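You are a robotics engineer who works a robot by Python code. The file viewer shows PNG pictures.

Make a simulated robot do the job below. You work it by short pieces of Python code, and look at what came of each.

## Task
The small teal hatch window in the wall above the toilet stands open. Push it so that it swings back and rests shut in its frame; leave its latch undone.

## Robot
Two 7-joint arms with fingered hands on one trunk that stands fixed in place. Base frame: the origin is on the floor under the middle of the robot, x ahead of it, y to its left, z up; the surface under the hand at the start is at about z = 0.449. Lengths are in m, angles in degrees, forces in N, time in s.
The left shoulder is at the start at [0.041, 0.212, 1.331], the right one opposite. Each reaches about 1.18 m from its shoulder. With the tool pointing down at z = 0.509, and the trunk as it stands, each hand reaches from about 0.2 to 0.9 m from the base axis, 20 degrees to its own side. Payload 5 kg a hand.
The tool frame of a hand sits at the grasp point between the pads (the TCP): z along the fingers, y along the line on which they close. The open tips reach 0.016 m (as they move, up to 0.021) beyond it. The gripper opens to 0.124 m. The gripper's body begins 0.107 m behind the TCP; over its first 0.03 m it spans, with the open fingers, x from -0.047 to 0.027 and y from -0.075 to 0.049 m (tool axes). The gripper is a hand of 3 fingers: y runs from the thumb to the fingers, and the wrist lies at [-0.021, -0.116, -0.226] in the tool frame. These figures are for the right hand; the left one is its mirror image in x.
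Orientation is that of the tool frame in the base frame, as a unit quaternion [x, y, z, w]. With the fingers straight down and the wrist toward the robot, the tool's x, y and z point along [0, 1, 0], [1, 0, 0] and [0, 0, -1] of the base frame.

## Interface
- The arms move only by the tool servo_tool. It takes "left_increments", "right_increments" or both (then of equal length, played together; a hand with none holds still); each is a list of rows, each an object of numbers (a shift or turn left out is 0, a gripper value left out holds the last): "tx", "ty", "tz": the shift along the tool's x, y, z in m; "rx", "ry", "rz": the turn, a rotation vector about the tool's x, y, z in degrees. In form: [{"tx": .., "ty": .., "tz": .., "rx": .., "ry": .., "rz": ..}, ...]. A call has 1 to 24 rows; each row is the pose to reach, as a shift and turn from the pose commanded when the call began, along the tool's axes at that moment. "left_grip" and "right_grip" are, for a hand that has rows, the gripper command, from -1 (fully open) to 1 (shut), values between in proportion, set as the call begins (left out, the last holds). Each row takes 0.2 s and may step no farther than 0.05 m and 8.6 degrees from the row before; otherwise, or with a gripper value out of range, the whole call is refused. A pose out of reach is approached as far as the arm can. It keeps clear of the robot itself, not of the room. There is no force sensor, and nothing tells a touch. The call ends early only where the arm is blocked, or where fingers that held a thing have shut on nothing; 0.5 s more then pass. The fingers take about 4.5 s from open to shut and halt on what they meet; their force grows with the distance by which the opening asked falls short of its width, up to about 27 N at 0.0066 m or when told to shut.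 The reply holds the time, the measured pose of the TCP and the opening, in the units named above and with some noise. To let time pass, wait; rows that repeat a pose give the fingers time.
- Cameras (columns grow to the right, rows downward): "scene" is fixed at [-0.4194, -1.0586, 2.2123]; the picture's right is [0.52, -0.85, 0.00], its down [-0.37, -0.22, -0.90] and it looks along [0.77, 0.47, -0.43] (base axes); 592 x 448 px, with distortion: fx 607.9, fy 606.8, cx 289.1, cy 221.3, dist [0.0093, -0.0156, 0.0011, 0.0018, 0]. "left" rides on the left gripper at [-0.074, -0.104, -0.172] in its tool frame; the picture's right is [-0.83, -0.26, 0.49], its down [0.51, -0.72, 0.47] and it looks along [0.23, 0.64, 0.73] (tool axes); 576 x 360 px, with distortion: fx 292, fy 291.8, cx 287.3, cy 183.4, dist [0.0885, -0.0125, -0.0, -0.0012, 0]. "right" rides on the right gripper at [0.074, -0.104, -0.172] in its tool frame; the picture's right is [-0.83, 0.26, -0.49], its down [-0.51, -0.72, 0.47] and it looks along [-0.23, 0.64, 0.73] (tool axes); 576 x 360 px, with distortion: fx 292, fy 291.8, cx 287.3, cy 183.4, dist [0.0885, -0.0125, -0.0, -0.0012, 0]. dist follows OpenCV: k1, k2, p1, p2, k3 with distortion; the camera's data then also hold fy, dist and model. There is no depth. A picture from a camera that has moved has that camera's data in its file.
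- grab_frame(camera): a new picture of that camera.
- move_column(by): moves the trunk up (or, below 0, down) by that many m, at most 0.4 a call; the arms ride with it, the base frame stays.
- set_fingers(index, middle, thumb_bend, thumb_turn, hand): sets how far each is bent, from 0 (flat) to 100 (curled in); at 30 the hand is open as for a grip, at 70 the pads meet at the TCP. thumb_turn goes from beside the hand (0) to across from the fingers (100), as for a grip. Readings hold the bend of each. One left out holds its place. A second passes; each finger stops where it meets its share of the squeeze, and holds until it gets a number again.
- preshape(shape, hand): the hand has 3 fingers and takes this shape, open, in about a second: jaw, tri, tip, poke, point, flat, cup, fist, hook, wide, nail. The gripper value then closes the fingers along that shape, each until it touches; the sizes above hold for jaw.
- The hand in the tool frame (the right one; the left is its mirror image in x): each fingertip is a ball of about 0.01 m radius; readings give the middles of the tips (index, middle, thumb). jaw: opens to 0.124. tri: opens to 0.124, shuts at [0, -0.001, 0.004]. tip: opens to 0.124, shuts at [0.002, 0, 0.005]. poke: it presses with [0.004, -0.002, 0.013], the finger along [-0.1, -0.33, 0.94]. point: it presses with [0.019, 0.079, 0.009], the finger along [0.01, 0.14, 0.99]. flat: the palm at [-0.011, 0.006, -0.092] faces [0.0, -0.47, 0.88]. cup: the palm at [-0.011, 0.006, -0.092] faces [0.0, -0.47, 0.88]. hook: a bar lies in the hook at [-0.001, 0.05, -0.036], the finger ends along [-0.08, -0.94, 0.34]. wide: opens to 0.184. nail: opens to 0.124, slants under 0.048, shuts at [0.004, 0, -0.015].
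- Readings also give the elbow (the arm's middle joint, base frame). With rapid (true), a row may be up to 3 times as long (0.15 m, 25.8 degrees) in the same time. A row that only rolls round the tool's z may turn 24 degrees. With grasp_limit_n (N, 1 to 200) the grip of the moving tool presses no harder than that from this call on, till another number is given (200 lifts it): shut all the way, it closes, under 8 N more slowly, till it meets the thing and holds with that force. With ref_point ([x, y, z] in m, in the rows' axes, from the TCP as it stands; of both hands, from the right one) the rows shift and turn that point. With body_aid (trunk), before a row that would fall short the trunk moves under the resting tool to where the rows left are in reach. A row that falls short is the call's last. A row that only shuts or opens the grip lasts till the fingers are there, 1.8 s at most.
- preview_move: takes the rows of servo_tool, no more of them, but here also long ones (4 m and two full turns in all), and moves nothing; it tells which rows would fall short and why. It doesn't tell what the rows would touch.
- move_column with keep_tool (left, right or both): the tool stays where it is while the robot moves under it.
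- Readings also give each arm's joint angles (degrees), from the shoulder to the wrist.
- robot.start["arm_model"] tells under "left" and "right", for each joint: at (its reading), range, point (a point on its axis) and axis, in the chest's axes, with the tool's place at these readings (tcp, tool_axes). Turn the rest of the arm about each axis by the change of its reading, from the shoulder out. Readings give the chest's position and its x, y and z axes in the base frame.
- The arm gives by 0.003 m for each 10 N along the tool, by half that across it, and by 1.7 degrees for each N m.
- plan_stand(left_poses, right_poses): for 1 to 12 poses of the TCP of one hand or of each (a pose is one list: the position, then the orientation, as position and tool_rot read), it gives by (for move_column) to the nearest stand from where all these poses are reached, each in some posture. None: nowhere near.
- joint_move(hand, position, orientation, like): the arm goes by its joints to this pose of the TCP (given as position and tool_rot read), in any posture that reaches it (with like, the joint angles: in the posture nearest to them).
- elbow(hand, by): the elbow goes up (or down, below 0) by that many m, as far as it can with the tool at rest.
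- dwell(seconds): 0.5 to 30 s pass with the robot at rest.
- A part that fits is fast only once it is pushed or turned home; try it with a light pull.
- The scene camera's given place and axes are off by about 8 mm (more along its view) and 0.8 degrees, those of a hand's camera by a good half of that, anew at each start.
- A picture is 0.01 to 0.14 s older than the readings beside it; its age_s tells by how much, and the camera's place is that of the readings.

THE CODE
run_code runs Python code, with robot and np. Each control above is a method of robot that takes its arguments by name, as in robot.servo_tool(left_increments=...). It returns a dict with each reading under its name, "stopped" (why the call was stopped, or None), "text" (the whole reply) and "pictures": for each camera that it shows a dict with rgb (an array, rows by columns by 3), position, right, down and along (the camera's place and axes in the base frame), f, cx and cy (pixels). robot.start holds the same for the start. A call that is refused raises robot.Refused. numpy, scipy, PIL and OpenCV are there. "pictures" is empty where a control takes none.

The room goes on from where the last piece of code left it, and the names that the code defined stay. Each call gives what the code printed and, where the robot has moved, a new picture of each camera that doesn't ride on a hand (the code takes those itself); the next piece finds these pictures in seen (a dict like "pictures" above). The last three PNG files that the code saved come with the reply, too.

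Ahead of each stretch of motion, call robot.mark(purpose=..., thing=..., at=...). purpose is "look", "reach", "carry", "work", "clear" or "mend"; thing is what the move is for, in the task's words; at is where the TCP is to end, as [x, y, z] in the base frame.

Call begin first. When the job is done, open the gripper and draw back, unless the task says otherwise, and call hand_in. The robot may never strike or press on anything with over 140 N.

Request:
begin()

```text
The code runs in /workdir/runs/start0.
t: 0.0
left_position: [0.5089, -0.0312, 1.8351]
left_tool_rot: [0.707, 0.707, 0.0, 0.001]
left_opening: 0.1238
left_shape: jaw
left_bend: [30.0, 30.0, 30.0, 97.0]
left_fingertips: [[-0.0086, 0.0714, 0.0035], [0.0161, 0.07, 0.0053], [0.0002, -0.0713, 0.0023]]
left_joint angles: [164.9, 11.9, -76.9, 58.2, -80.6, 115.2, -129.1]
left_elbow: [0.2894, 0.2724, 1.7394]
right_position: [0.3535, -0.4867, 1.8461]
right_tool_rot: [0.707, 0.707, 0.0, 0.0]
right_opening: 0.1236
right_shape: jaw
right_bend: [30.0, 30.0, 30.0, 97.0]
right_fingertips: [[0.0084, 0.0705, 0.0033], [-0.0159, 0.0726, 0.0055], [-0.0003, -0.0719, 0.0021]]
right_joint angles: [26.4, 136.5, 40.2, 63.0, 126.0, -109.1, 6.3]
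right_elbow: [0.0094, -0.5247, 1.692]
trunk travel left (down, up): [-0.516, 0.048]
chest position: [0.0229, 0.0005, 1.3371]
chest axes: [[0.9564, 0.0, -0.292], [0.0, 1.0, 0.0], [0.292, 0.0, 0.9564]]
at 0 s; pictures: scene
```

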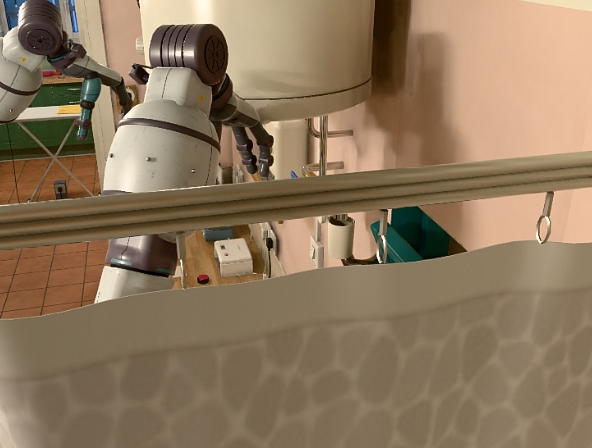

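```python
from PIL import Image
import json
def sv(p,name,s=2):
    im=Image.fromarray(p['rgb']); im=im.resize((im.width*s,im.height*s),Image.LANCZOS); im.save(name)
P={}
for c in ['scene','left','right']:
    r=robot.grab_frame(camera=c); P[c]=r['pictures'][c]; sv(P[c],c+'.png')
    print(c,{k:v for k,v in P[c].items() if k!='rgb'})
print(robot.start.keys())
print(robot.start['arm_model'])
```

```text
scene {'position': array([-0.4194, -1.0586,  2.2123]), 'right': array([ 0.5192, -0.8547,  0.    ]), 'down': array([-0.3661, -0.2224, -0.9036]), 'along': array([ 0.7723,  0.4691, -0.4284]), 'f': 607.9, 'cx': 289.1, 'cy': 221.3, 'fy': 606.8, 'dist': array([ 0.0093, -0.0156,  0.0011,  0.0018,  0.    ]), 'model': 'radial', 'age_s': 0.087}
left {'position': array([ 0.4047, -0.1041,  2.0081]), 'right': array([-0.2611, -0.8309, -0.4914]), 'down': array([-0.7222,  0.5059, -0.4718]), 'along': array([ 0.6406,  0.2317, -0.7321]), 'f': 292.0, 'cx': 287.3, 'cy': 183.4, 'fy': 291.8, 'dist': array([ 0.0885, -0.0125, -0.    , -0.0012,  0.    ]), 'model': 'radial', 'age_s': 0.027}
right {'position': array([ 0.2508, -0.4117,  2.0182]), 'right': array([ 0.2627, -0.8296,  0.4927]), 'down': array([-0.7212, -0.5081, -0.471 ]), 'along': array([ 0.641 , -0.2315, -0.7318]), 'f': 292.0, 'cx': 287.3, 'cy': 183.4, 'fy': 291.8, 'dist': array([ 0.0885, -0.0125, -0.    , -0.0012,  0.    ]), 'model': 'radial', 'age_s': 0.032}
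dict_keys(['stopped', 'text', 't', 'left_position', 'left_tool_rot', 'left_opening', 'left_shape', 'left_bend', 'left_fingertips', 'left_joint angles', 'left_elbow', 'right_position', 'right_tool_rot', 'right_opening', 'right_shape', 'right_bend', 'right_fingertips', 'right_joint angles', 'right_elbow', 'trunk travel left (down, up)', 'chest position', 'chest axes', 'pictures', 'arm_model'])
{'left': {'at': [164.93, 11.89, -76.89, 58.2, -80.56, 115.16, -129.11], 'range': [[-66.0, 170.0], [-23.0, 147.0], [-147.0, 147.0], [2.0, 144.0], [-164.0, 164.0], [-115.0, 115.0], [-172.0, 172.0]], 'point': [[0.02, 0.1279, 0.0], [0.02, 0.2117, 0.0], [0.0565, 0.2413, 0.1356], [0.1357, 0.2761, 0.4611], [0.1455, 0.2013, 0.5859], [0.1432, -0.0093, 0.7999], [0.1877, -0.0093, 0.7675]], 'axis': [[0.0, -1.0, 0.0], [-0.9656, 0.0, 0.26], [-0.2544, -0.2061, -0.9449], [0.9526, -0.2219, -0.2081], [0.0077, 0.7014, -0.7127], [0.4562, 0.6318, 0.6267], [-0.8087, 0.0005, 0.5883]], 'slides': [False, False, False, False, False, False, False], 'tcp': [0.3198, -0.0308, 0.618], 'tool_axes': [[-0.0003, 1.0, -0.0012], [0.9565, 0.0007, 0.2918], [0.2918, -0.0011, -0.9565]]}, 'right': {'at': [26.38, 136.52, 40.19, 62.97, 125.96, -109.12, 6.35], 'range': [[-66.0, 170.0], [-23.0, 147.0], [-147.0, 147.0], [2.0, 144.0], [-164.0, 164.0], [-115.0, 115.0], [-172.0, 172.0]], 'point': [[0.02, -0.128, 0.0], [0.02, -0.2117, 0.0], [-0.0263, -0.3105, 0.0933], [-0.1168, -0.5241, 0.3375], [-0.0944, -0.539, 0.4808], [-0.0081, -0.5076, 0.7667], [0.0363, -0.5076, 0.7343]], 'axis': [[0.0, -1.0, 0.0], [-0.8959, 0.0, -0.4443], [-0.3224, -0.6881, 0.6501], [-0.8117, 0.5543, 0.1842], [0.2873, 0.1044, 0.9521], [0.0649, -0.9939, 0.0894], [0.8088, 0.0, -0.5881]], 'slides': [False, False, False, False, False, False, False], 'tcp': [0.1685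, -0.4863, 0.5848], 'tool_axes': [[0.0001, 1.0, 0.0], [0.9564, 0.0, 0.292], [0.292, 0.0, -0.9564]]}}
at 0 s; pictures: scene.png, left.png, right.png
```

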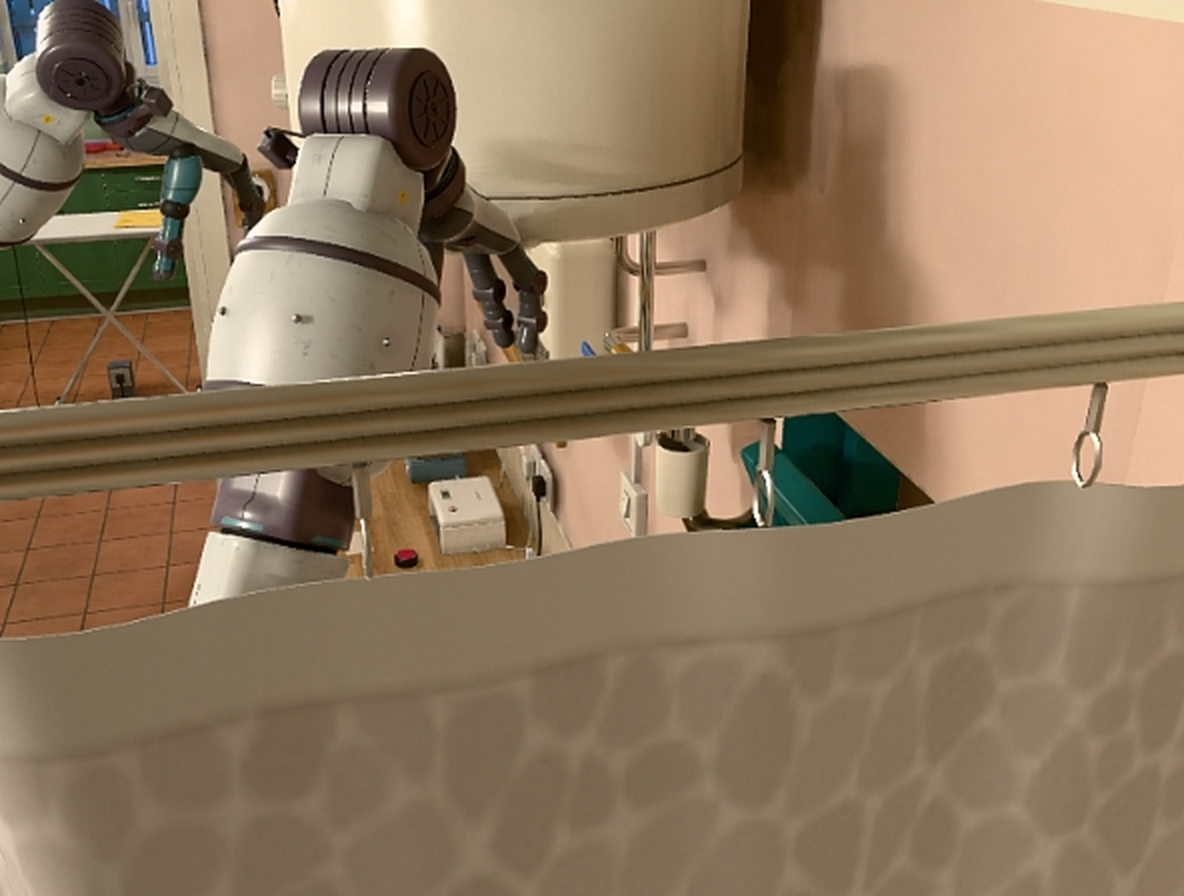

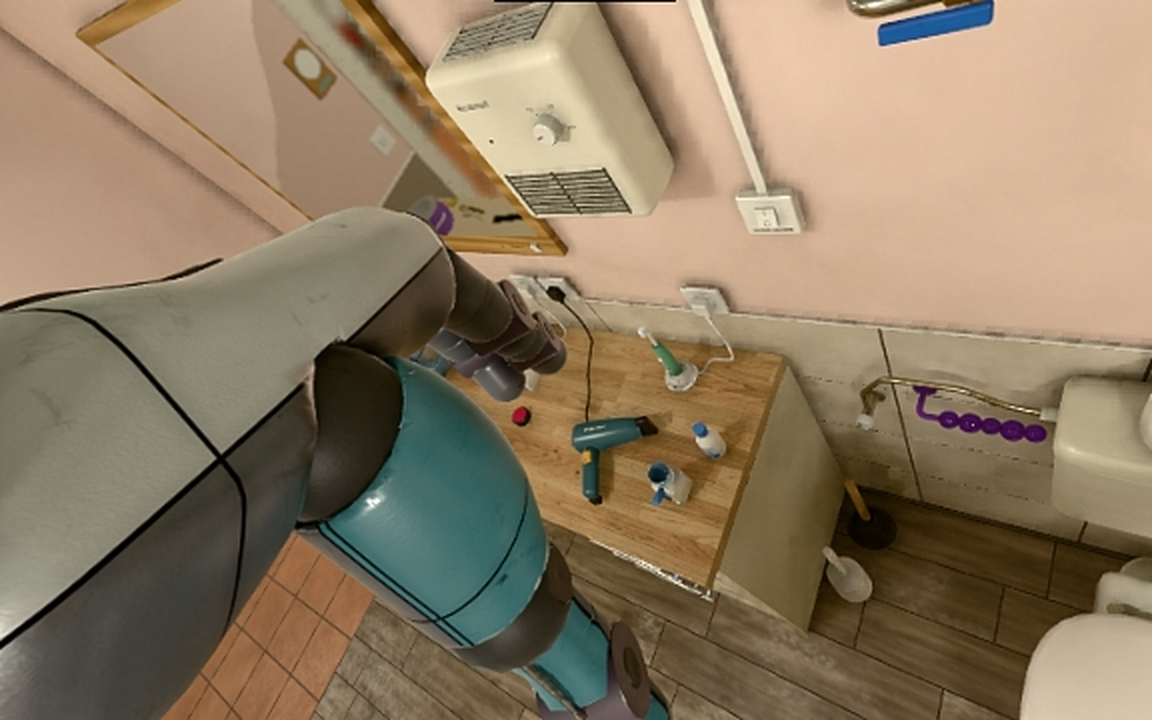

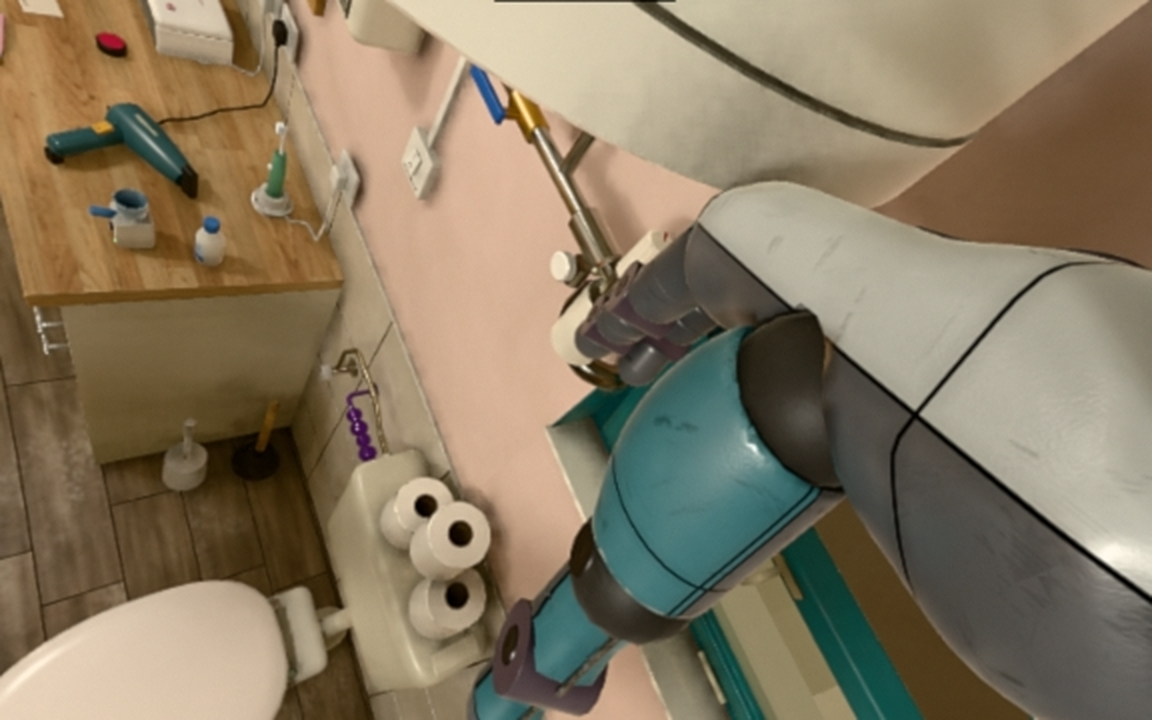

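```python
import cv2
from scipy.spatial.transform import Rotation as Rot
np.set_printoptions(precision=4,suppress=True)
def ray(p,u,v,s=2):
    u=(u+0.5)/s-0.5; v=(v+0.5)/s-0.5
    K=np.array([[p['f'],0,p['cx']],[0,p['fy'],p['cy']],[0,0,1]])
    x,y=cv2.undistortPoints(np.array([[[u,v]]],float),K,np.array(p['dist'],float))[0,0]
    d=x*p['right']+y*p['down']+p['along']
    return np.array(p['position']),d/np.linalg.norm(d)
def tri(*rs):
    A=np.zeros((3,3));b=np.zeros(3)
    for o,d in rs:
        M=np.eye(3)-np.outer(d,d);A+=M;b+=M@o
    X=np.linalg.solve(A,b)
    return X,[round(float(np.linalg.norm(np.cross(X-o,d))),4) for o,d in rs]
def proj(p,X,s=2):
    K=np.array([[p['f'],0,p['cx']],[0,p['fy'],p['cy']],[0,0,1]])
    X=np.atleast_2d(X)-p['position']
    C=np.stack([X@p['right'],X@p['down'],X@p['along']],1)
    uv=cv2.projectPoints(C,np.zeros(3),np.zeros(3),K,np.array(p['dist'],float))[0][:,0]
    return (uv+0.5)*s-0.5
def hit(r,n,d0):
    o,d=r;n=np.array(n,float);return o+d*(d0-n@o)/(n@d)
S,L,R=P['scene'],P['left'],P['right']
print('switch',tri(ray(L,768,217),ray(R,415,163),ray(S,628,503)))
print('socket',tri(ray(L,704,300),ray(R,342,178)))
print('counter corner back',tri(ray(L,783,355),ray(R,343,284)))
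print('counter corner front',tri(ray(L,712,590),ray(R,26,300)))
print('red',tri(ray(L,521,415),ray(R,111,43),ray(S,405,556)))
print('plug',tri(ray(L,556,293),ray(R,280,30),ray(S,538,486)))
print('valve',tri(ray(L,866,421),ray(R,325,372)))
print('blue lever end',tri(ray(L,880,37),ray(R,474,70),ray(S,585,345)))
print('blue lever end2',tri(ray(L,992,12),ray(R,500,120)))
print('floor corner',tri(ray(L,808,630),ray(R,101,464)))
def crop(p,box,s,name):
    im=Image.fromarray(p['rgb']).crop(box); im=im.resize((im.width*s,im.height*s),Image.BICUBIC); im.save(name)
crop(S,(300,160,500,300),6,'a.png')
crop(R,(250,150,500,360),5,'b.png')
```

```text
switch (array([ 1.0645, -0.2498,  1.3147]), [0.005, 0.0059, 0.0066])
socket (array([ 1.1658, -0.1127,  1.1019]), [0.0055, 0.0055])
counter corner back (array([ 1.1148, -0.1931,  0.8687]), [0.0063, 0.0063])
counter corner front (array([0.7391, 0.1448, 0.9009]), [0.0003, 0.0003])
red (array([1.3641, 0.4641, 0.8514]), [0.0123, 0.0117, 0.0125])
plug (array([1.4767, 0.1869, 1.053 ]), [0.0097, 0.013, 0.0145])
valve (array([ 0.9517, -0.2609,  0.7629]), [0.0025, 0.0025])
blue lever end (array([ 0.822 , -0.316 ,  1.6694]), [0.0037, 0.0017, 0.005])
blue lever end2 (array([ 0.7724, -0.3631,  1.6758]), [0.0007, 0.0007])
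floor corner (array([0.7782, 0.1173, 0.1024]), [0.0028, 0.0028])
at 0 s; pictures: a.png, b.png
```

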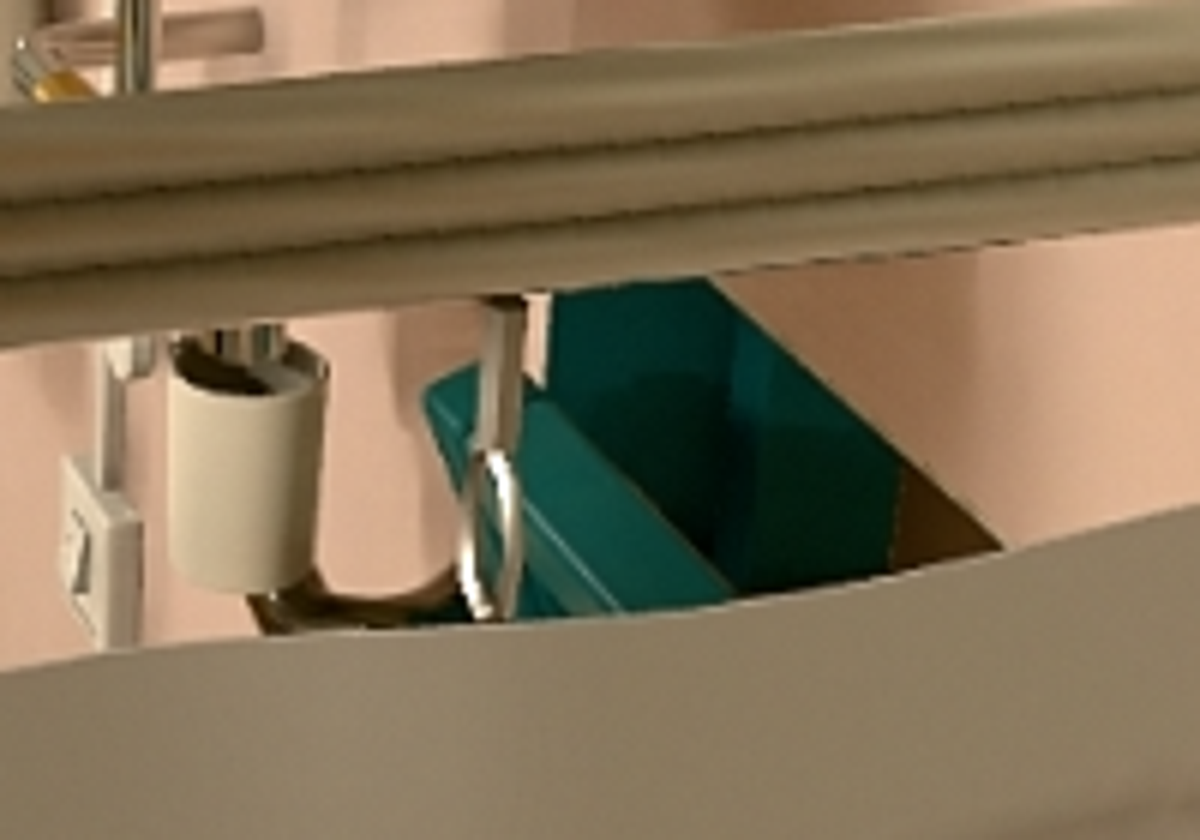

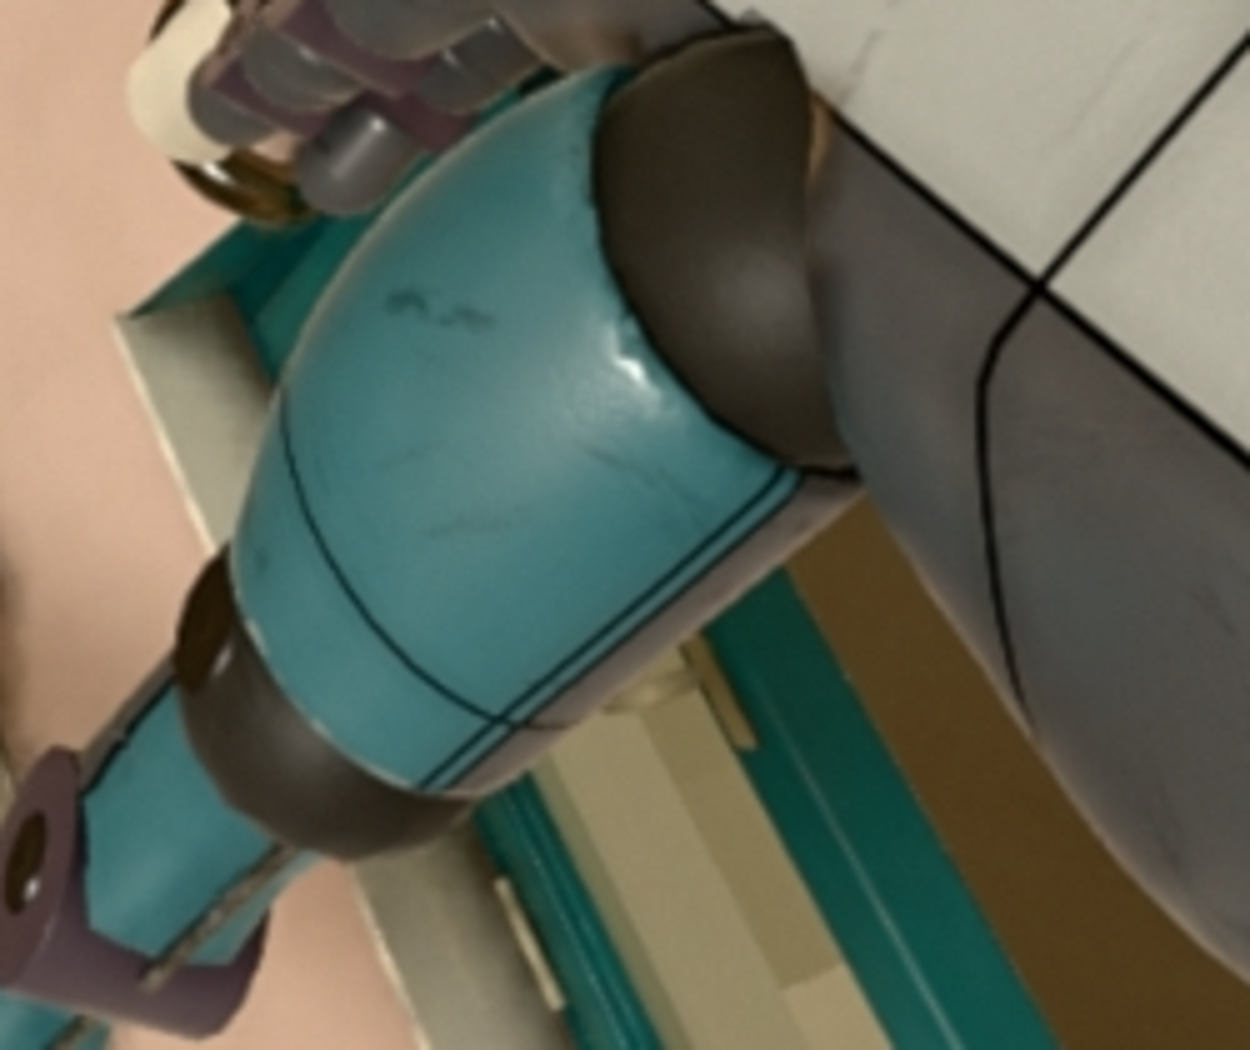

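```python
def hdir(p,a,b):
    n=np.cross(ray(p,*a)[1],ray(p,*b)[1]); d=np.cross(n,[0,0,1]); d/=np.linalg.norm(d); 
    if d[0]<0:d=-d
    return np.degrees(np.arctan2(d[1],d[0]))
print(hdir(L,(740,314),(1140,346)), hdir(R,(352,212),(455,480)), hdir(R,(26,297),(343,282)))
fb=lambda x,y:((250+x/5)*2,(150+y/5)*2)
fa=lambda x,y:((300+x/6)*2,(160+y/6)*2)
print(hdir(R,fb(117,320),fb(420,1045)),hdir(R,fb(790,572),fb(1060,1045)),hdir(S,fa(708,280),fa(1000,548)))
th=np.radians(45);U=np.array([np.cos(th),np.sin(th),0]);N=np.array([np.sin(th),-np.cos(th),0]);Z=np.array([0,0,1.])
W=lambda X:np.array([X@U,X@N,X[2]])
for D in (0.93,0.95):
    print(D,'sill corner',W(hit(ray(R,*fb(117,320)),N,D)),'sill',W(hit(ray(R,*fb(420,1045)),N,D)))
    print('top edge',W(hit(ray(S,*fa(708,280)),N,D)),W(hit(ray(S,*fa(1000,548)),N,D)),'side',W(hit(ray(S,*fa(550,300)),N,D)),W(hit(ray(S,*fa(547,380)),N,D)))
def line2(r1,r2):
    # lines parallel to U: intersect in (N,Z)
    o1,d1=W(r1[0])[1:],W(r1[1])[1:];o2,d2=W(r2[0])[1:],W(r2[1])[1:]
    t=np.linalg.solve(np.stack([d1,-d2],1),o2-o1);return W(r1[0]+t[0]*r1[1]),W(r2[0]+t[1]*r2[1])
print('sash top outer edge',line2(ray(S,*fa(640,500)),ray(R,*fb(920,800))))
print('sash top inner edge',line2(ray(S,*fa(570,560)),ray(R,*fb(870,900))))
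print('sash top inner corner',line2(ray(S,*fa(424,398)),ray(R,*fb(870,900))))
print('cams',W(S['position']),W(R['position']),W(L['position']))
for k in ['right_position','right_elbow','left_position','left_elbow']:print(k,W(np.array(robot.start[k])))
print('shoulder',W(np.array([.041,-.212,1.331])),W(np.array([.041,.212,1.331])))
X,e=tri(ray(S,*fa(245,480)),ray(R,*fb(190,90)));print('cup',W(X),e)
X,e=tri(ray(S,*fa(130,355)),ray(R,564,266));print('knob',W(X),e)
```

```text
45.81998841240216 45.38273860559428 -44.90467630192117
44.63637890622072 45.02597717743073 45.2971059508465
0.93 sill corner [0.0652 0.93   1.3597] sill [-0.3127  0.93    1.3563]
top edge [-0.0964  0.93    1.7524] [-0.2793  0.93    1.7533] side [0.0199 0.93   1.6946] [0.0171 0.93   1.6652]
0.95 sill corner [0.0729 0.95   1.3312] sill [-0.3213  0.95    1.3276]
top edge [-0.0567  0.95    1.7331] [-0.2472  0.95    1.7341] side [0.0644 0.95   1.6729] [0.0615 0.95   1.6423]
sash top outer edge (array([-0.1461,  0.8898,  1.7054]), array([-0.236 ,  0.8898,  1.7054]))
sash top inner edge (array([-0.1471,  0.8682,  1.6881]), array([-0.2537,  0.8682,  1.6881]))
sash top inner corner (array([-0.0437,  0.86  ,  1.6949]), array([-0.2509,  0.86  ,  1.6949]))
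cams [-1.0451  0.452   2.2123] [-0.1138  0.4685  2.0182] [0.2126 0.3598 2.0081]
right_position [-0.0942  0.5941  1.8461]
right_elbow [-0.3644  0.3777  1.692 ]
left_position [0.3378 0.3819 1.8351]
left_elbow [0.3973 0.012  1.7394]
shoulder [-0.1209  0.1789  1.331 ] [ 0.1789 -0.1209  1.331 ]
cup [0.0863 0.8432 1.5999] [0.0027, 0.0027]
knob [0.1394 0.8206 1.6378] [0.0075, 0.0075]
at 0 s; pictures: none, as the robot has not moved
```

```python
print('rail dir',hdir(S,(0,412),(1184,302)),hdir(S,(0,500),(1184,375)))
for z in (1.9,1.95,2.0,2.05):
    a=hit(ray(S,592,400),Z,z); print(z,W(a),'rail size',np.linalg.norm(a-S['position'])*42/608)
# boiler: silhouette tangents
def tang(p,u,v):
    o,d=ray(p,u,v);o=W(o)[:2];d=W(d)[:2];d/=np.linalg.norm(d);return o,d
from scipy.optimize import least_squares
seamS=[(500,201),(560,199),(620,193),(680,182),(720,170),(740,158)]
seamR=[(640,3),(700,45),(780,92),(860,128),(930,144),(965,140)]
def res(x):
    r=[]
    for p,l in ((S,seamS),(R,seamR)):
        for uv in l:
            X=W(hit(ray(p,*uv),Z,x[3])); r.append(np.hypot(X[0]-x[0],X[1]-x[1])-x[2])
    for p,uv in ((S,(746,80)),(S,(283,40)),(R,(1060,68))):
        o,d=tang(p,*uv);e=x[:2]-o;r.append(abs(e[0]*d[1]-e[1]*d[0])-x[2])
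    return r
s=least_squares(res,[0.2,0.7,0.22,1.85]);print('boiler',s.x,s.fun)
B=lambda w:w[0]*U+w[1]*N+w[2]*Z
def Rt(pitch,yaw=0,roll=0):
    # pitch: fingers below horizontal; yaw: to the left
    M=np.stack([U,Z,N],1)
    return Rot.from_euler('z',yaw,degrees=True)*Rot.from_matrix(M)*Rot.from_euler('x',pitch,degrees=True)*Rot.from_euler('z',roll,degrees=True)
def rows_from(p0,R0,poses):
    out=[]
    for p,Rr in poses:
        t=R0.inv().apply(p-p0);rv=(R0.inv()*Rr).as_rotvec(degrees=True)
        out.append(dict(zip(['tx','ty','tz','rx','ry','rz'],map(float,[*t,*rv]))))
    return out
def interp(p0,R0,p1,R1,n):
    rv=(R0.inv()*R1).as_rotvec()
    return [(p0+(p1-p0)*k/n,R0*Rot.from_rotvec(rv*k/n)) for k in range(1,n+1)]
p0=np.array(robot.start['right_position']);R0=Rot.from_quat(robot.start['right_tool_rot'])
for pit in (0,20,35):
    r=robot.preview_move(right_increments=rows_from(p0,R0,interp(p0,R0,B([-0.12,0.68,1.62]),Rt(pit),14)))
    print(pit,r)
```

```text
rail dir -44.447917627578505 -44.74692982006603
1.9 [-0.3438  0.6321  1.9   ] rail size 0.05447425242079338
1.95 [-0.4561  0.6033  1.95  ] rail size 0.045752790297707666
2.0 [-0.5683  0.5745  2.    ] rail size 0.03703132817462194
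2.05 [-0.6806  0.5456  2.05  ] rail size 0.028309866051536257
boiler [0.2012 0.6984 0.2275 1.9541] [ 0.0124  0.0088  0.0034 -0.0017 -0.0021 -0.0019 -0.013  -0.0106 -0.0076
 -0.0038  0.0014  0.0068 -0.0042  0.0056  0.0065]
0 {'stopped': None, 'text': 'right hand would fall short: row 13, 14 (row 13: joint 4 at its end (1 is at the shoulder); short by 0.013 m and 5.0 degrees; the last pose is in reach with the trunk moved by -0.1 m; with body_aid the robot looks for a place from which the rows are in reach)\nright fingertips at the last pose, as now bent (base frame): [[0.405, -0.562, 1.692], [0.388, -0.58, 1.693], [0.397, -0.567, 1.549]]', 'right hand would fall short': 'row 13, 14 (row 13: joint 4 at its end (1 is at the shoulder); short by 0.013 m and 5.0 degrees; the last pose is in reach with the trunk moved by -0.1 m; with body_aid the robot looks for a place from which the rows are in reach)', 'right fingertips at the last pose, as now bent (base frame)': [[0.405, -0.562, 1.692], [0.388, -0.58, 1.693], [0.397, -0.567, 1.549]], 'pictures': {}}
20 {'stopped': None, 'text': 'every row is in reach\nright fingertips at the last pose, as now bent (base frame): [[0.422, -0.579, 1.686], [0.405, -0.597, 1.687], [0.38, -0.549, 1.553]]', 'every row is in reach': '', 'right fingertips at the last pose, as now bent (base frame)': [[0.422, -0.579, 1.686], [0.405, -0.597, 1.687], [0.38, -0.549, 1.553]], 'pictures': {}}
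35 {'stopped': None, 'text': 'every row is in reach\nright fingertips at the last pose, as now bent (base frame): [[0.433, -0.59, 1.677], [0.417, -0.609, 1.677], [0.368, -0.537, 1.561]]', 'every row is in reach': '', 'right fingertips at the last pose, as now bent (base frame)': [[0.433, -0.59, 1.677], [0.417, -0.609, 1.677], [0.368, -0.537, 1.561]], 'pictures': {}}
at 0 s; pictures: scene
```

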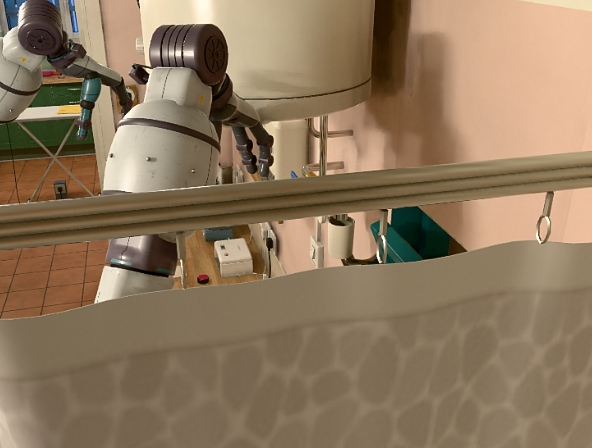

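```python
AM=robot.start['arm_model']['right']
CP=np.array(robot.start['chest position']);CA=np.array(robot.start['chest axes']).T
def fk(q):
    Rr=np.eye(3);t=np.zeros(3);pts=[]
    for i in range(7):
        a=np.array(AM['axis'][i]);p=np.array(AM['point'][i]);pts.append(CP+CA@(Rr@p+t))
        Ri=Rot.from_rotvec(a/np.linalg.norm(a)*np.radians(q[i]-AM['at'][i])).as_matrix()
        t=Rr@(p-Ri@p)+t;Rr=Rr@Ri
    return CP+CA@(Rr@np.array(AM['tcp'])+t),Rot.from_matrix(CA@Rr@np.array(AM['tool_axes']).T),pts
q0=np.array(robot.start['right_joint angles']);print(fk(q0)[0],fk(q0)[1].as_quat())
lo,hi=np.array(AM['range']).T
def ik(q,p,Rr):
    def f(x):
        a,b,_=fk(x);return np.r_[(a-p)*1000,(b.inv()*Rr).as_rotvec(degrees=True)*3,(x-q)*0.05]
    return least_squares(f,np.clip(q,lo+.01,hi-.01),bounds=(lo,hi)).x
TIP=np.array([0.019,0.079,0.009])
for pit,yaw,u in ((20,0,-0.08),(25,0,-0.08),(25,-10,-0.27)):
    R1=Rt(pit,yaw);p1=B([u,0.80,1.67])-R1.apply(TIP);p2=B([u,1.02,1.67])-R1.apply(TIP)
    path=interp(p0,R0,p1,R1,10)+interp(p1,R1,p2,R1,4);q=q0.copy();print(pit,yaw,u,W(p1))
    for p,Rr in path:
        q=ik(q,p,Rr);pts=fk(q)[2];print(q.round(),W(pts[3]),W(pts[5]))
    print(robot.preview_move(right_increments=rows_from(p0,R0,path))['text'])
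```

```text
[ 0.3547 -0.4857  1.8472] [0.7065 0.7077 0.0001 0.0002]
20 0 -0.08 [-0.099   0.7645  1.5988]
[  31.  132.   39.   74.  119. -102.   11.] [-0.4017  0.3813  1.6625] [-0.1964  0.5123  2.0326]
[ 36. 127.  37.  83. 112. -96.  17.] [-0.4317  0.3886  1.6294] [-0.1987  0.4989  1.9897]
[ 40. 122.  35.  92. 103. -91.  22.] [-0.4553  0.3996  1.5937] [-0.1981  0.4878  1.9435]
[ 44. 117.  33. 101.  93. -88.  28.] [-0.4723  0.4152  1.5551] [-0.1946  0.4795  1.8943]
[ 48. 112.  30. 109.  82. -87.  33.] [-0.4816  0.4365  1.5127] [-0.1882  0.4746  1.8426]
[ 52. 105.  28. 116.  70. -88.  38.] [-0.4811  0.4649  1.4649] [-0.1791  0.4735  1.7889]
[ 54.  97.  26. 123.  56. -90.  40.] [-0.4664  0.5017  1.4079] [-0.1675  0.4765  1.734 ]
[ 53.  87.  27. 129.  41. -93.  39.] [-0.4352  0.5404  1.3409] [-0.1536  0.484   1.6783]
[ 48.  78.  30. 133.  26. -92.  37.] [-0.4027  0.5621  1.2736] [-0.1378  0.4961  1.6225]
[ 42.  70.  31. 137.  11. -87.  37.] [-0.3781  0.5649  1.2107] [-0.1203  0.513   1.5672]
[ 41.  69.  29. 130.   9. -80.  37.] [-0.3757  0.5647  1.2052] [-0.1203  0.568   1.5672]
[ 42.  70.  26. 123.   8. -74.  39.] [-0.3754  0.5663  1.2094] [-0.1203  0.623   1.5672]
[ 45.  71.  20. 116.   6. -67.  41.] [-0.375   0.57    1.2211] [-0.1203  0.678   1.5672]
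[ 51.  72.  13. 108.   5. -61.  43.] [-0.3674  0.5782  1.2336] [-0.1203  0.733   1.5671]
every row is in reach
right fingertips at the last pose, as now bent (base frame): [[0.652, -0.779, 1.665], [0.636, -0.798, 1.666], [0.61, -0.75, 1.531]]
25 0 -0.08 [-0.099   0.7585  1.6022]
[  31.  132.   39.   73.  120. -102.   11.] [-0.4002  0.3809  1.664 ] [-0.1956  0.5133  2.0341]
[ 36. 128.  37.  82. 113. -97.  16.] [-0.4291  0.3874  1.6329] [-0.1974  0.5007  1.9931]
[ 40. 123.  35.  91. 104. -92.  22.] [-0.4522  0.3971  1.5997] [-0.1963  0.4901  1.9492]
[ 44. 119.  33.  99.  95. -89.  28.] [-0.4695  0.4106  1.5641] [-0.1926  0.4819  1.9026]
[ 47. 114.  30. 107.  85. -88.  34.] [-0.4802  0.4288  1.5258] [-0.1862  0.4765  1.8538]
[ 51. 108.  27. 114.  74. -88.  38.] [-0.4831  0.4529  1.4833] [-0.1772  0.4745  1.8032]
[ 53. 101.  25. 121.  61. -90.  42.] [-0.4753  0.4842  1.4341] [-0.1659  0.4761  1.7512]
[ 54.  92.  24. 127.  47. -93.  42.] [-0.4515  0.5229  1.3742] [-0.1525  0.4817  1.6985]
[ 51.  82.  27. 132.  32. -95.  40.] [-0.4186  0.5536  1.309 ] [-0.1372  0.4913  1.6454]
[ 45.  75.  29. 135.  17. -93.  39.] [-0.3923  0.565   1.2481] [-0.1203  0.5051  1.5926]
[ 44.  74.  27. 129.  15. -86.  39.] [-0.3894  0.5653  1.2407] [-0.1203  0.5601  1.5926]
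[ 44.  74.  23. 122.  14. -79.  40.] [-0.3902  0.5657  1.2447] [-0.1203  0.6151  1.5926]
[ 47.  76.  17. 115.  13. -72.  43.] [-0.3932  0.5666  1.2592] [-0.1203  0.6701  1.5926]
[ 55.  76.   7. 107.  11. -66.  43.] [-0.3821  0.5757  1.2679] [-0.1203  0.7251  1.5925]
every row is in reach
right fingertips at the last pose, as now bent (base frame): [[0.652, -0.779, 1.666], [0.635, -0.798, 1.666], [0.602, -0.741, 1.537]]
25 -10 -0.27 [-0.2815  0.7558  1.6022]
[  33.  131.   38.   73.  119. -104.   11.] [-0.4068  0.3784  1.6599] [-0.2105  0.5106  2.0345]
[ 38. 127.  36.  82. 110. -99.  15.] [-0.4413  0.3833  1.6228] [-0.2266  0.4956  1.9937]
[ 44. 121.  33.  90. 101. -97.  19.] [-0.4687  0.3932  1.5813] [-0.2396  0.4829  1.9498]
[ 50. 116.  31.  98.  91. -96.  23.] [-0.4877  0.4098  1.5349] [-0.2494  0.4733  1.903 ]
[ 57. 109.  28. 106.  80. -97.  26.] [-0.4955  0.4362  1.4822] [-0.2564  0.4671  1.8539]
[  63.   99.   26.  113.   66. -101.   27.] [-0.4835  0.4788  1.4203] [-0.2607  0.465   1.803 ]
[  64.   87.   31.  119.   51. -106.   22.] [-0.4411  0.5347  1.3509] [-0.2627  0.4672  1.7508]
[  60.   77.   38.  125.   36. -107.   16.] [-0.3948  0.5695  1.2859] [-0.2628  0.4741  1.698 ]
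[  55.   68.   45.  129.   24. -102.   10.] [-0.3564  0.5822  1.2232] [-0.2612  0.4859  1.645 ]
[ 50.  60.  49. 132.  15. -94.   8.] [-0.3218  0.5794  1.1609] [-0.2585  0.5026  1.5926]
[ 50.  59.  47. 126.  12. -87.   8.] [-0.3168  0.5789  1.1539] [-0.2585  0.5576  1.5926]
[ 50.  59.  44. 120.  11. -80.   9.] [-0.3143  0.5803  1.1543] [-0.2585  0.6126  1.5926]
[ 51.  59.  40. 113.   9. -73.  10.] [-0.3135  0.5836  1.1611] [-0.2585  0.6676  1.5926]
[ 54.  60.  35. 105.   8. -67.  12.] [-0.313   0.5889  1.1737] [-0.2585  0.7226  1.5926]
every row is in reach
right fingertips at the last pose, as now bent (base frame): [[0.517, -0.911, 1.666], [0.498, -0.926, 1.666], [0.474, -0.865, 1.537]]
at 0 s; pictures: scene
```

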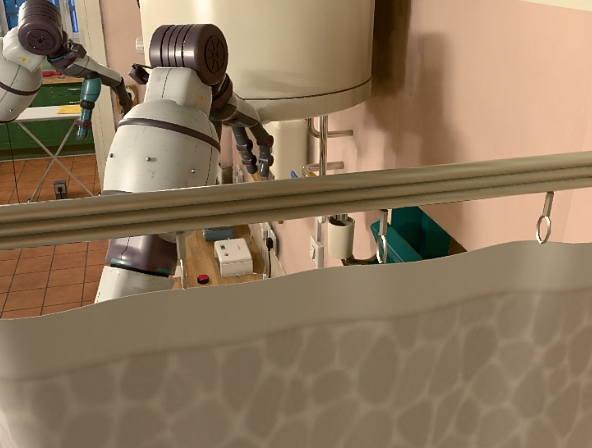

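```python
R1=Rt(22,0);p1=B([-0.09,0.80,1.67])-R1.apply(TIP)
robot.mark(purpose='reach',thing='teal hatch window',at=[float(x) for x in p1])
r=robot.preshape(shape='point',hand='right')
Ra=robot.grab_frame(camera='right')['pictures']['right'];sv(Ra,'a.png')
path=interp(p0,R0,p1,R1,12)
r=robot.servo_tool(right_increments=rows_from(p0,R0,path[:5]))
print(r['text']);print(W(np.array(r['right_elbow'])))
pc,Rc=path[4]
Rb=robot.grab_frame(camera='right')['pictures']['right'];sv(Rb,'b.png')
```

```text
t: 3.8
left_position: [0.5073, -0.0314, 1.8334]
left_tool_rot: [0.707, 0.707, 0.0, 0.0]
left_opening: 0.1238
left_shape: jaw
left_bend: [30.0, 30.0, 30.0, 97.0]
left_fingertips: [[-0.0086, 0.0714, 0.0035], [0.0161, 0.07, 0.0053], [0.0002, -0.0713, 0.0023]]
left_joint angles: [164.9, 11.9, -76.9, 58.2, -80.6, 115.2, -129.1]
left_elbow: [0.2894, 0.2724, 1.7394]
right_position: [0.399, -0.5417, 1.7438]
right_tool_rot: [0.778, 0.578, 0.095, 0.227]
right_opening: 0.1187
right_shape: point
right_bend: [29.0, 100.0, 100.0, 87.0]
right_fingertips: [[0.019, 0.0762, 0.0003], [-0.0141, -0.0087, -0.07], [0.0223, 0.0373, -0.0326]]
right_joint angles: [46.1, 117.6, 30.2, 101.3, 93.3, -87.3, 28.5]
right_elbow: [-0.0453, -0.6265, 1.5547]
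right joints allow a turn about the tool's z of: [100.0, -120.0]
trunk travel left (down, up): [-0.516, 0.048]
chest position: [0.0208, -0.0016, 1.336]
chest axes: [[0.9564, 0.0002, -0.292], [0.0, 1.0, 0.0006], [0.292, -0.0006, 0.9564]]
[-0.475   0.411   1.5547]
at 4 s; pictures: scene, a.png, b.png
```

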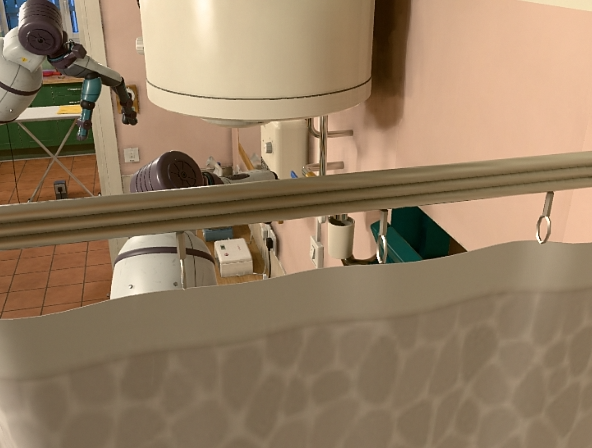

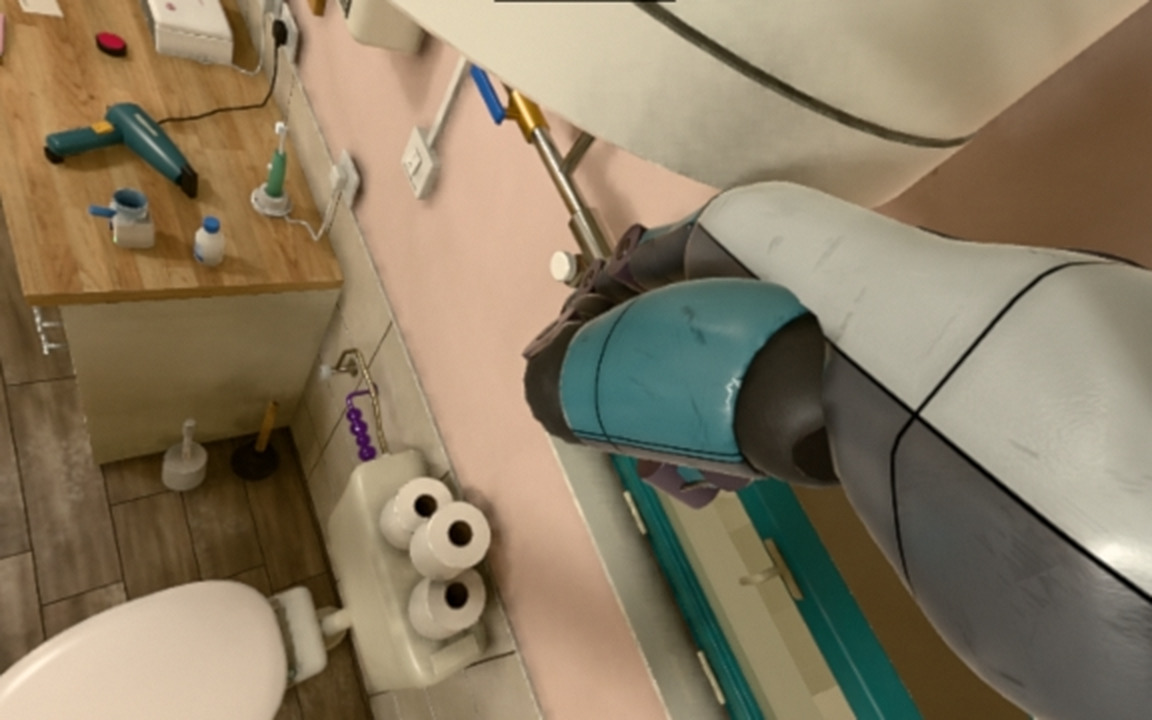

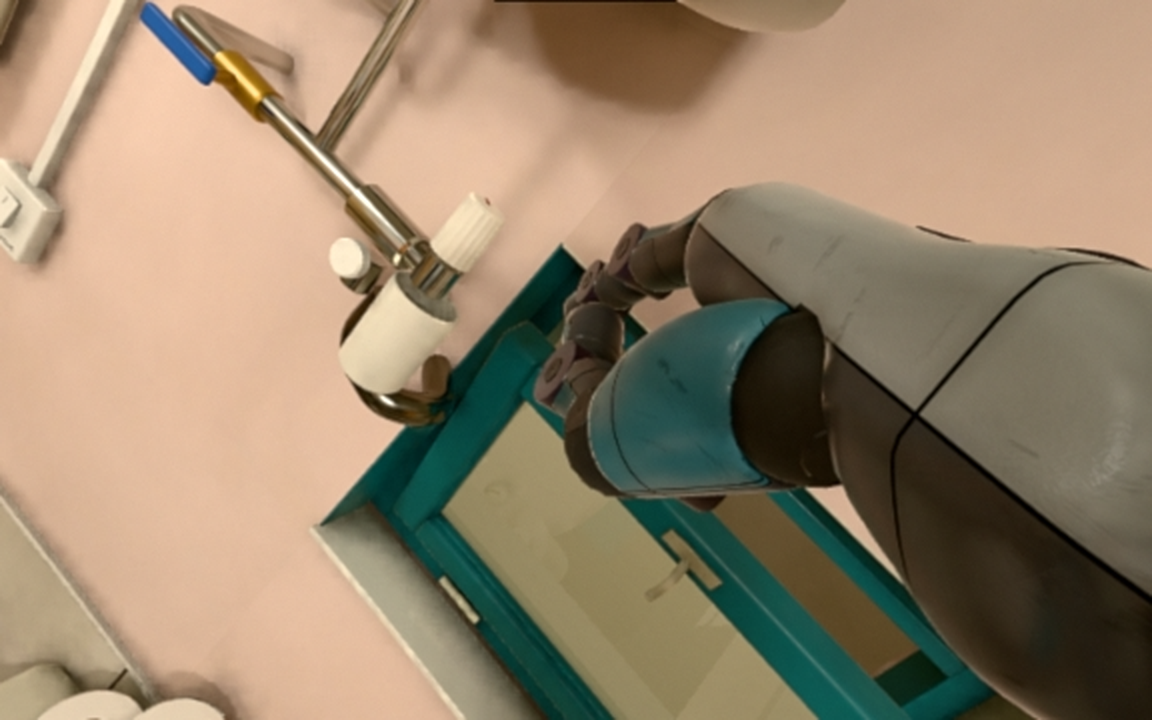

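```python
def T(*a):
    X,e=tri(*[ray(p,*uv) for p,uv in a]);return W(X),e
print('hinge L a',T((Ra,(626,493)),(Rb,(443,578))))
print('hinge L b',T((Ra,(644,533)),(Rb,(477,622))))
print('plate a',T((Ra,(768,541)),(Rb,(667,533))))
print('plate b',T((Ra,(799,599)),(Rb,(715,587))))
print('handle tip',T((Ra,(741,581)),(Rb,(649,597))))
print('sill corner',T((R,fb(117,320)),(Rb,(312,528))))
print('top corner',T((S,fa(424,398)),(Rb,(503,335))))
print('switch',T((R,(415,163)),(Rb,(5,205))))
print('knob',T((R,(562,266)),(Rb,(347,257))))
crop(Rb,(140,110,380,360),5,'a.png');crop(Rb,(300,220,520,360),6,'b.png');crop(Ra,(280,210,480,360),6,'c.png')
```

```text
hinge L a (array([-0.0618,  0.9729,  1.4068]), [0.0009, 0.0009])
hinge L b (array([-0.1169,  0.9754,  1.4031]), [0.0013, 0.0013])
plate a (array([-0.1617,  0.8828,  1.6616]), [0.0002, 0.0002])
plate b (array([-0.2108,  0.8854,  1.6595]), [0.0002, 0.0002])
handle tip (array([-0.1844,  0.8722,  1.6222]), [0.0004, 0.0004])
sill corner (array([0.0633, 0.9273, 1.3638]), [0.0008, 0.0008])
top corner (array([0.0311, 0.8911, 1.6636]), [0.0068, 0.0068])
switch (array([0.5443, 0.906 , 1.3536]), [0.0019, 0.0019])
knob (array([0.1293, 0.8101, 1.6581]), [0.0017, 0.0017])
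at 4 s; pictures: a.png, b.png, c.png
```

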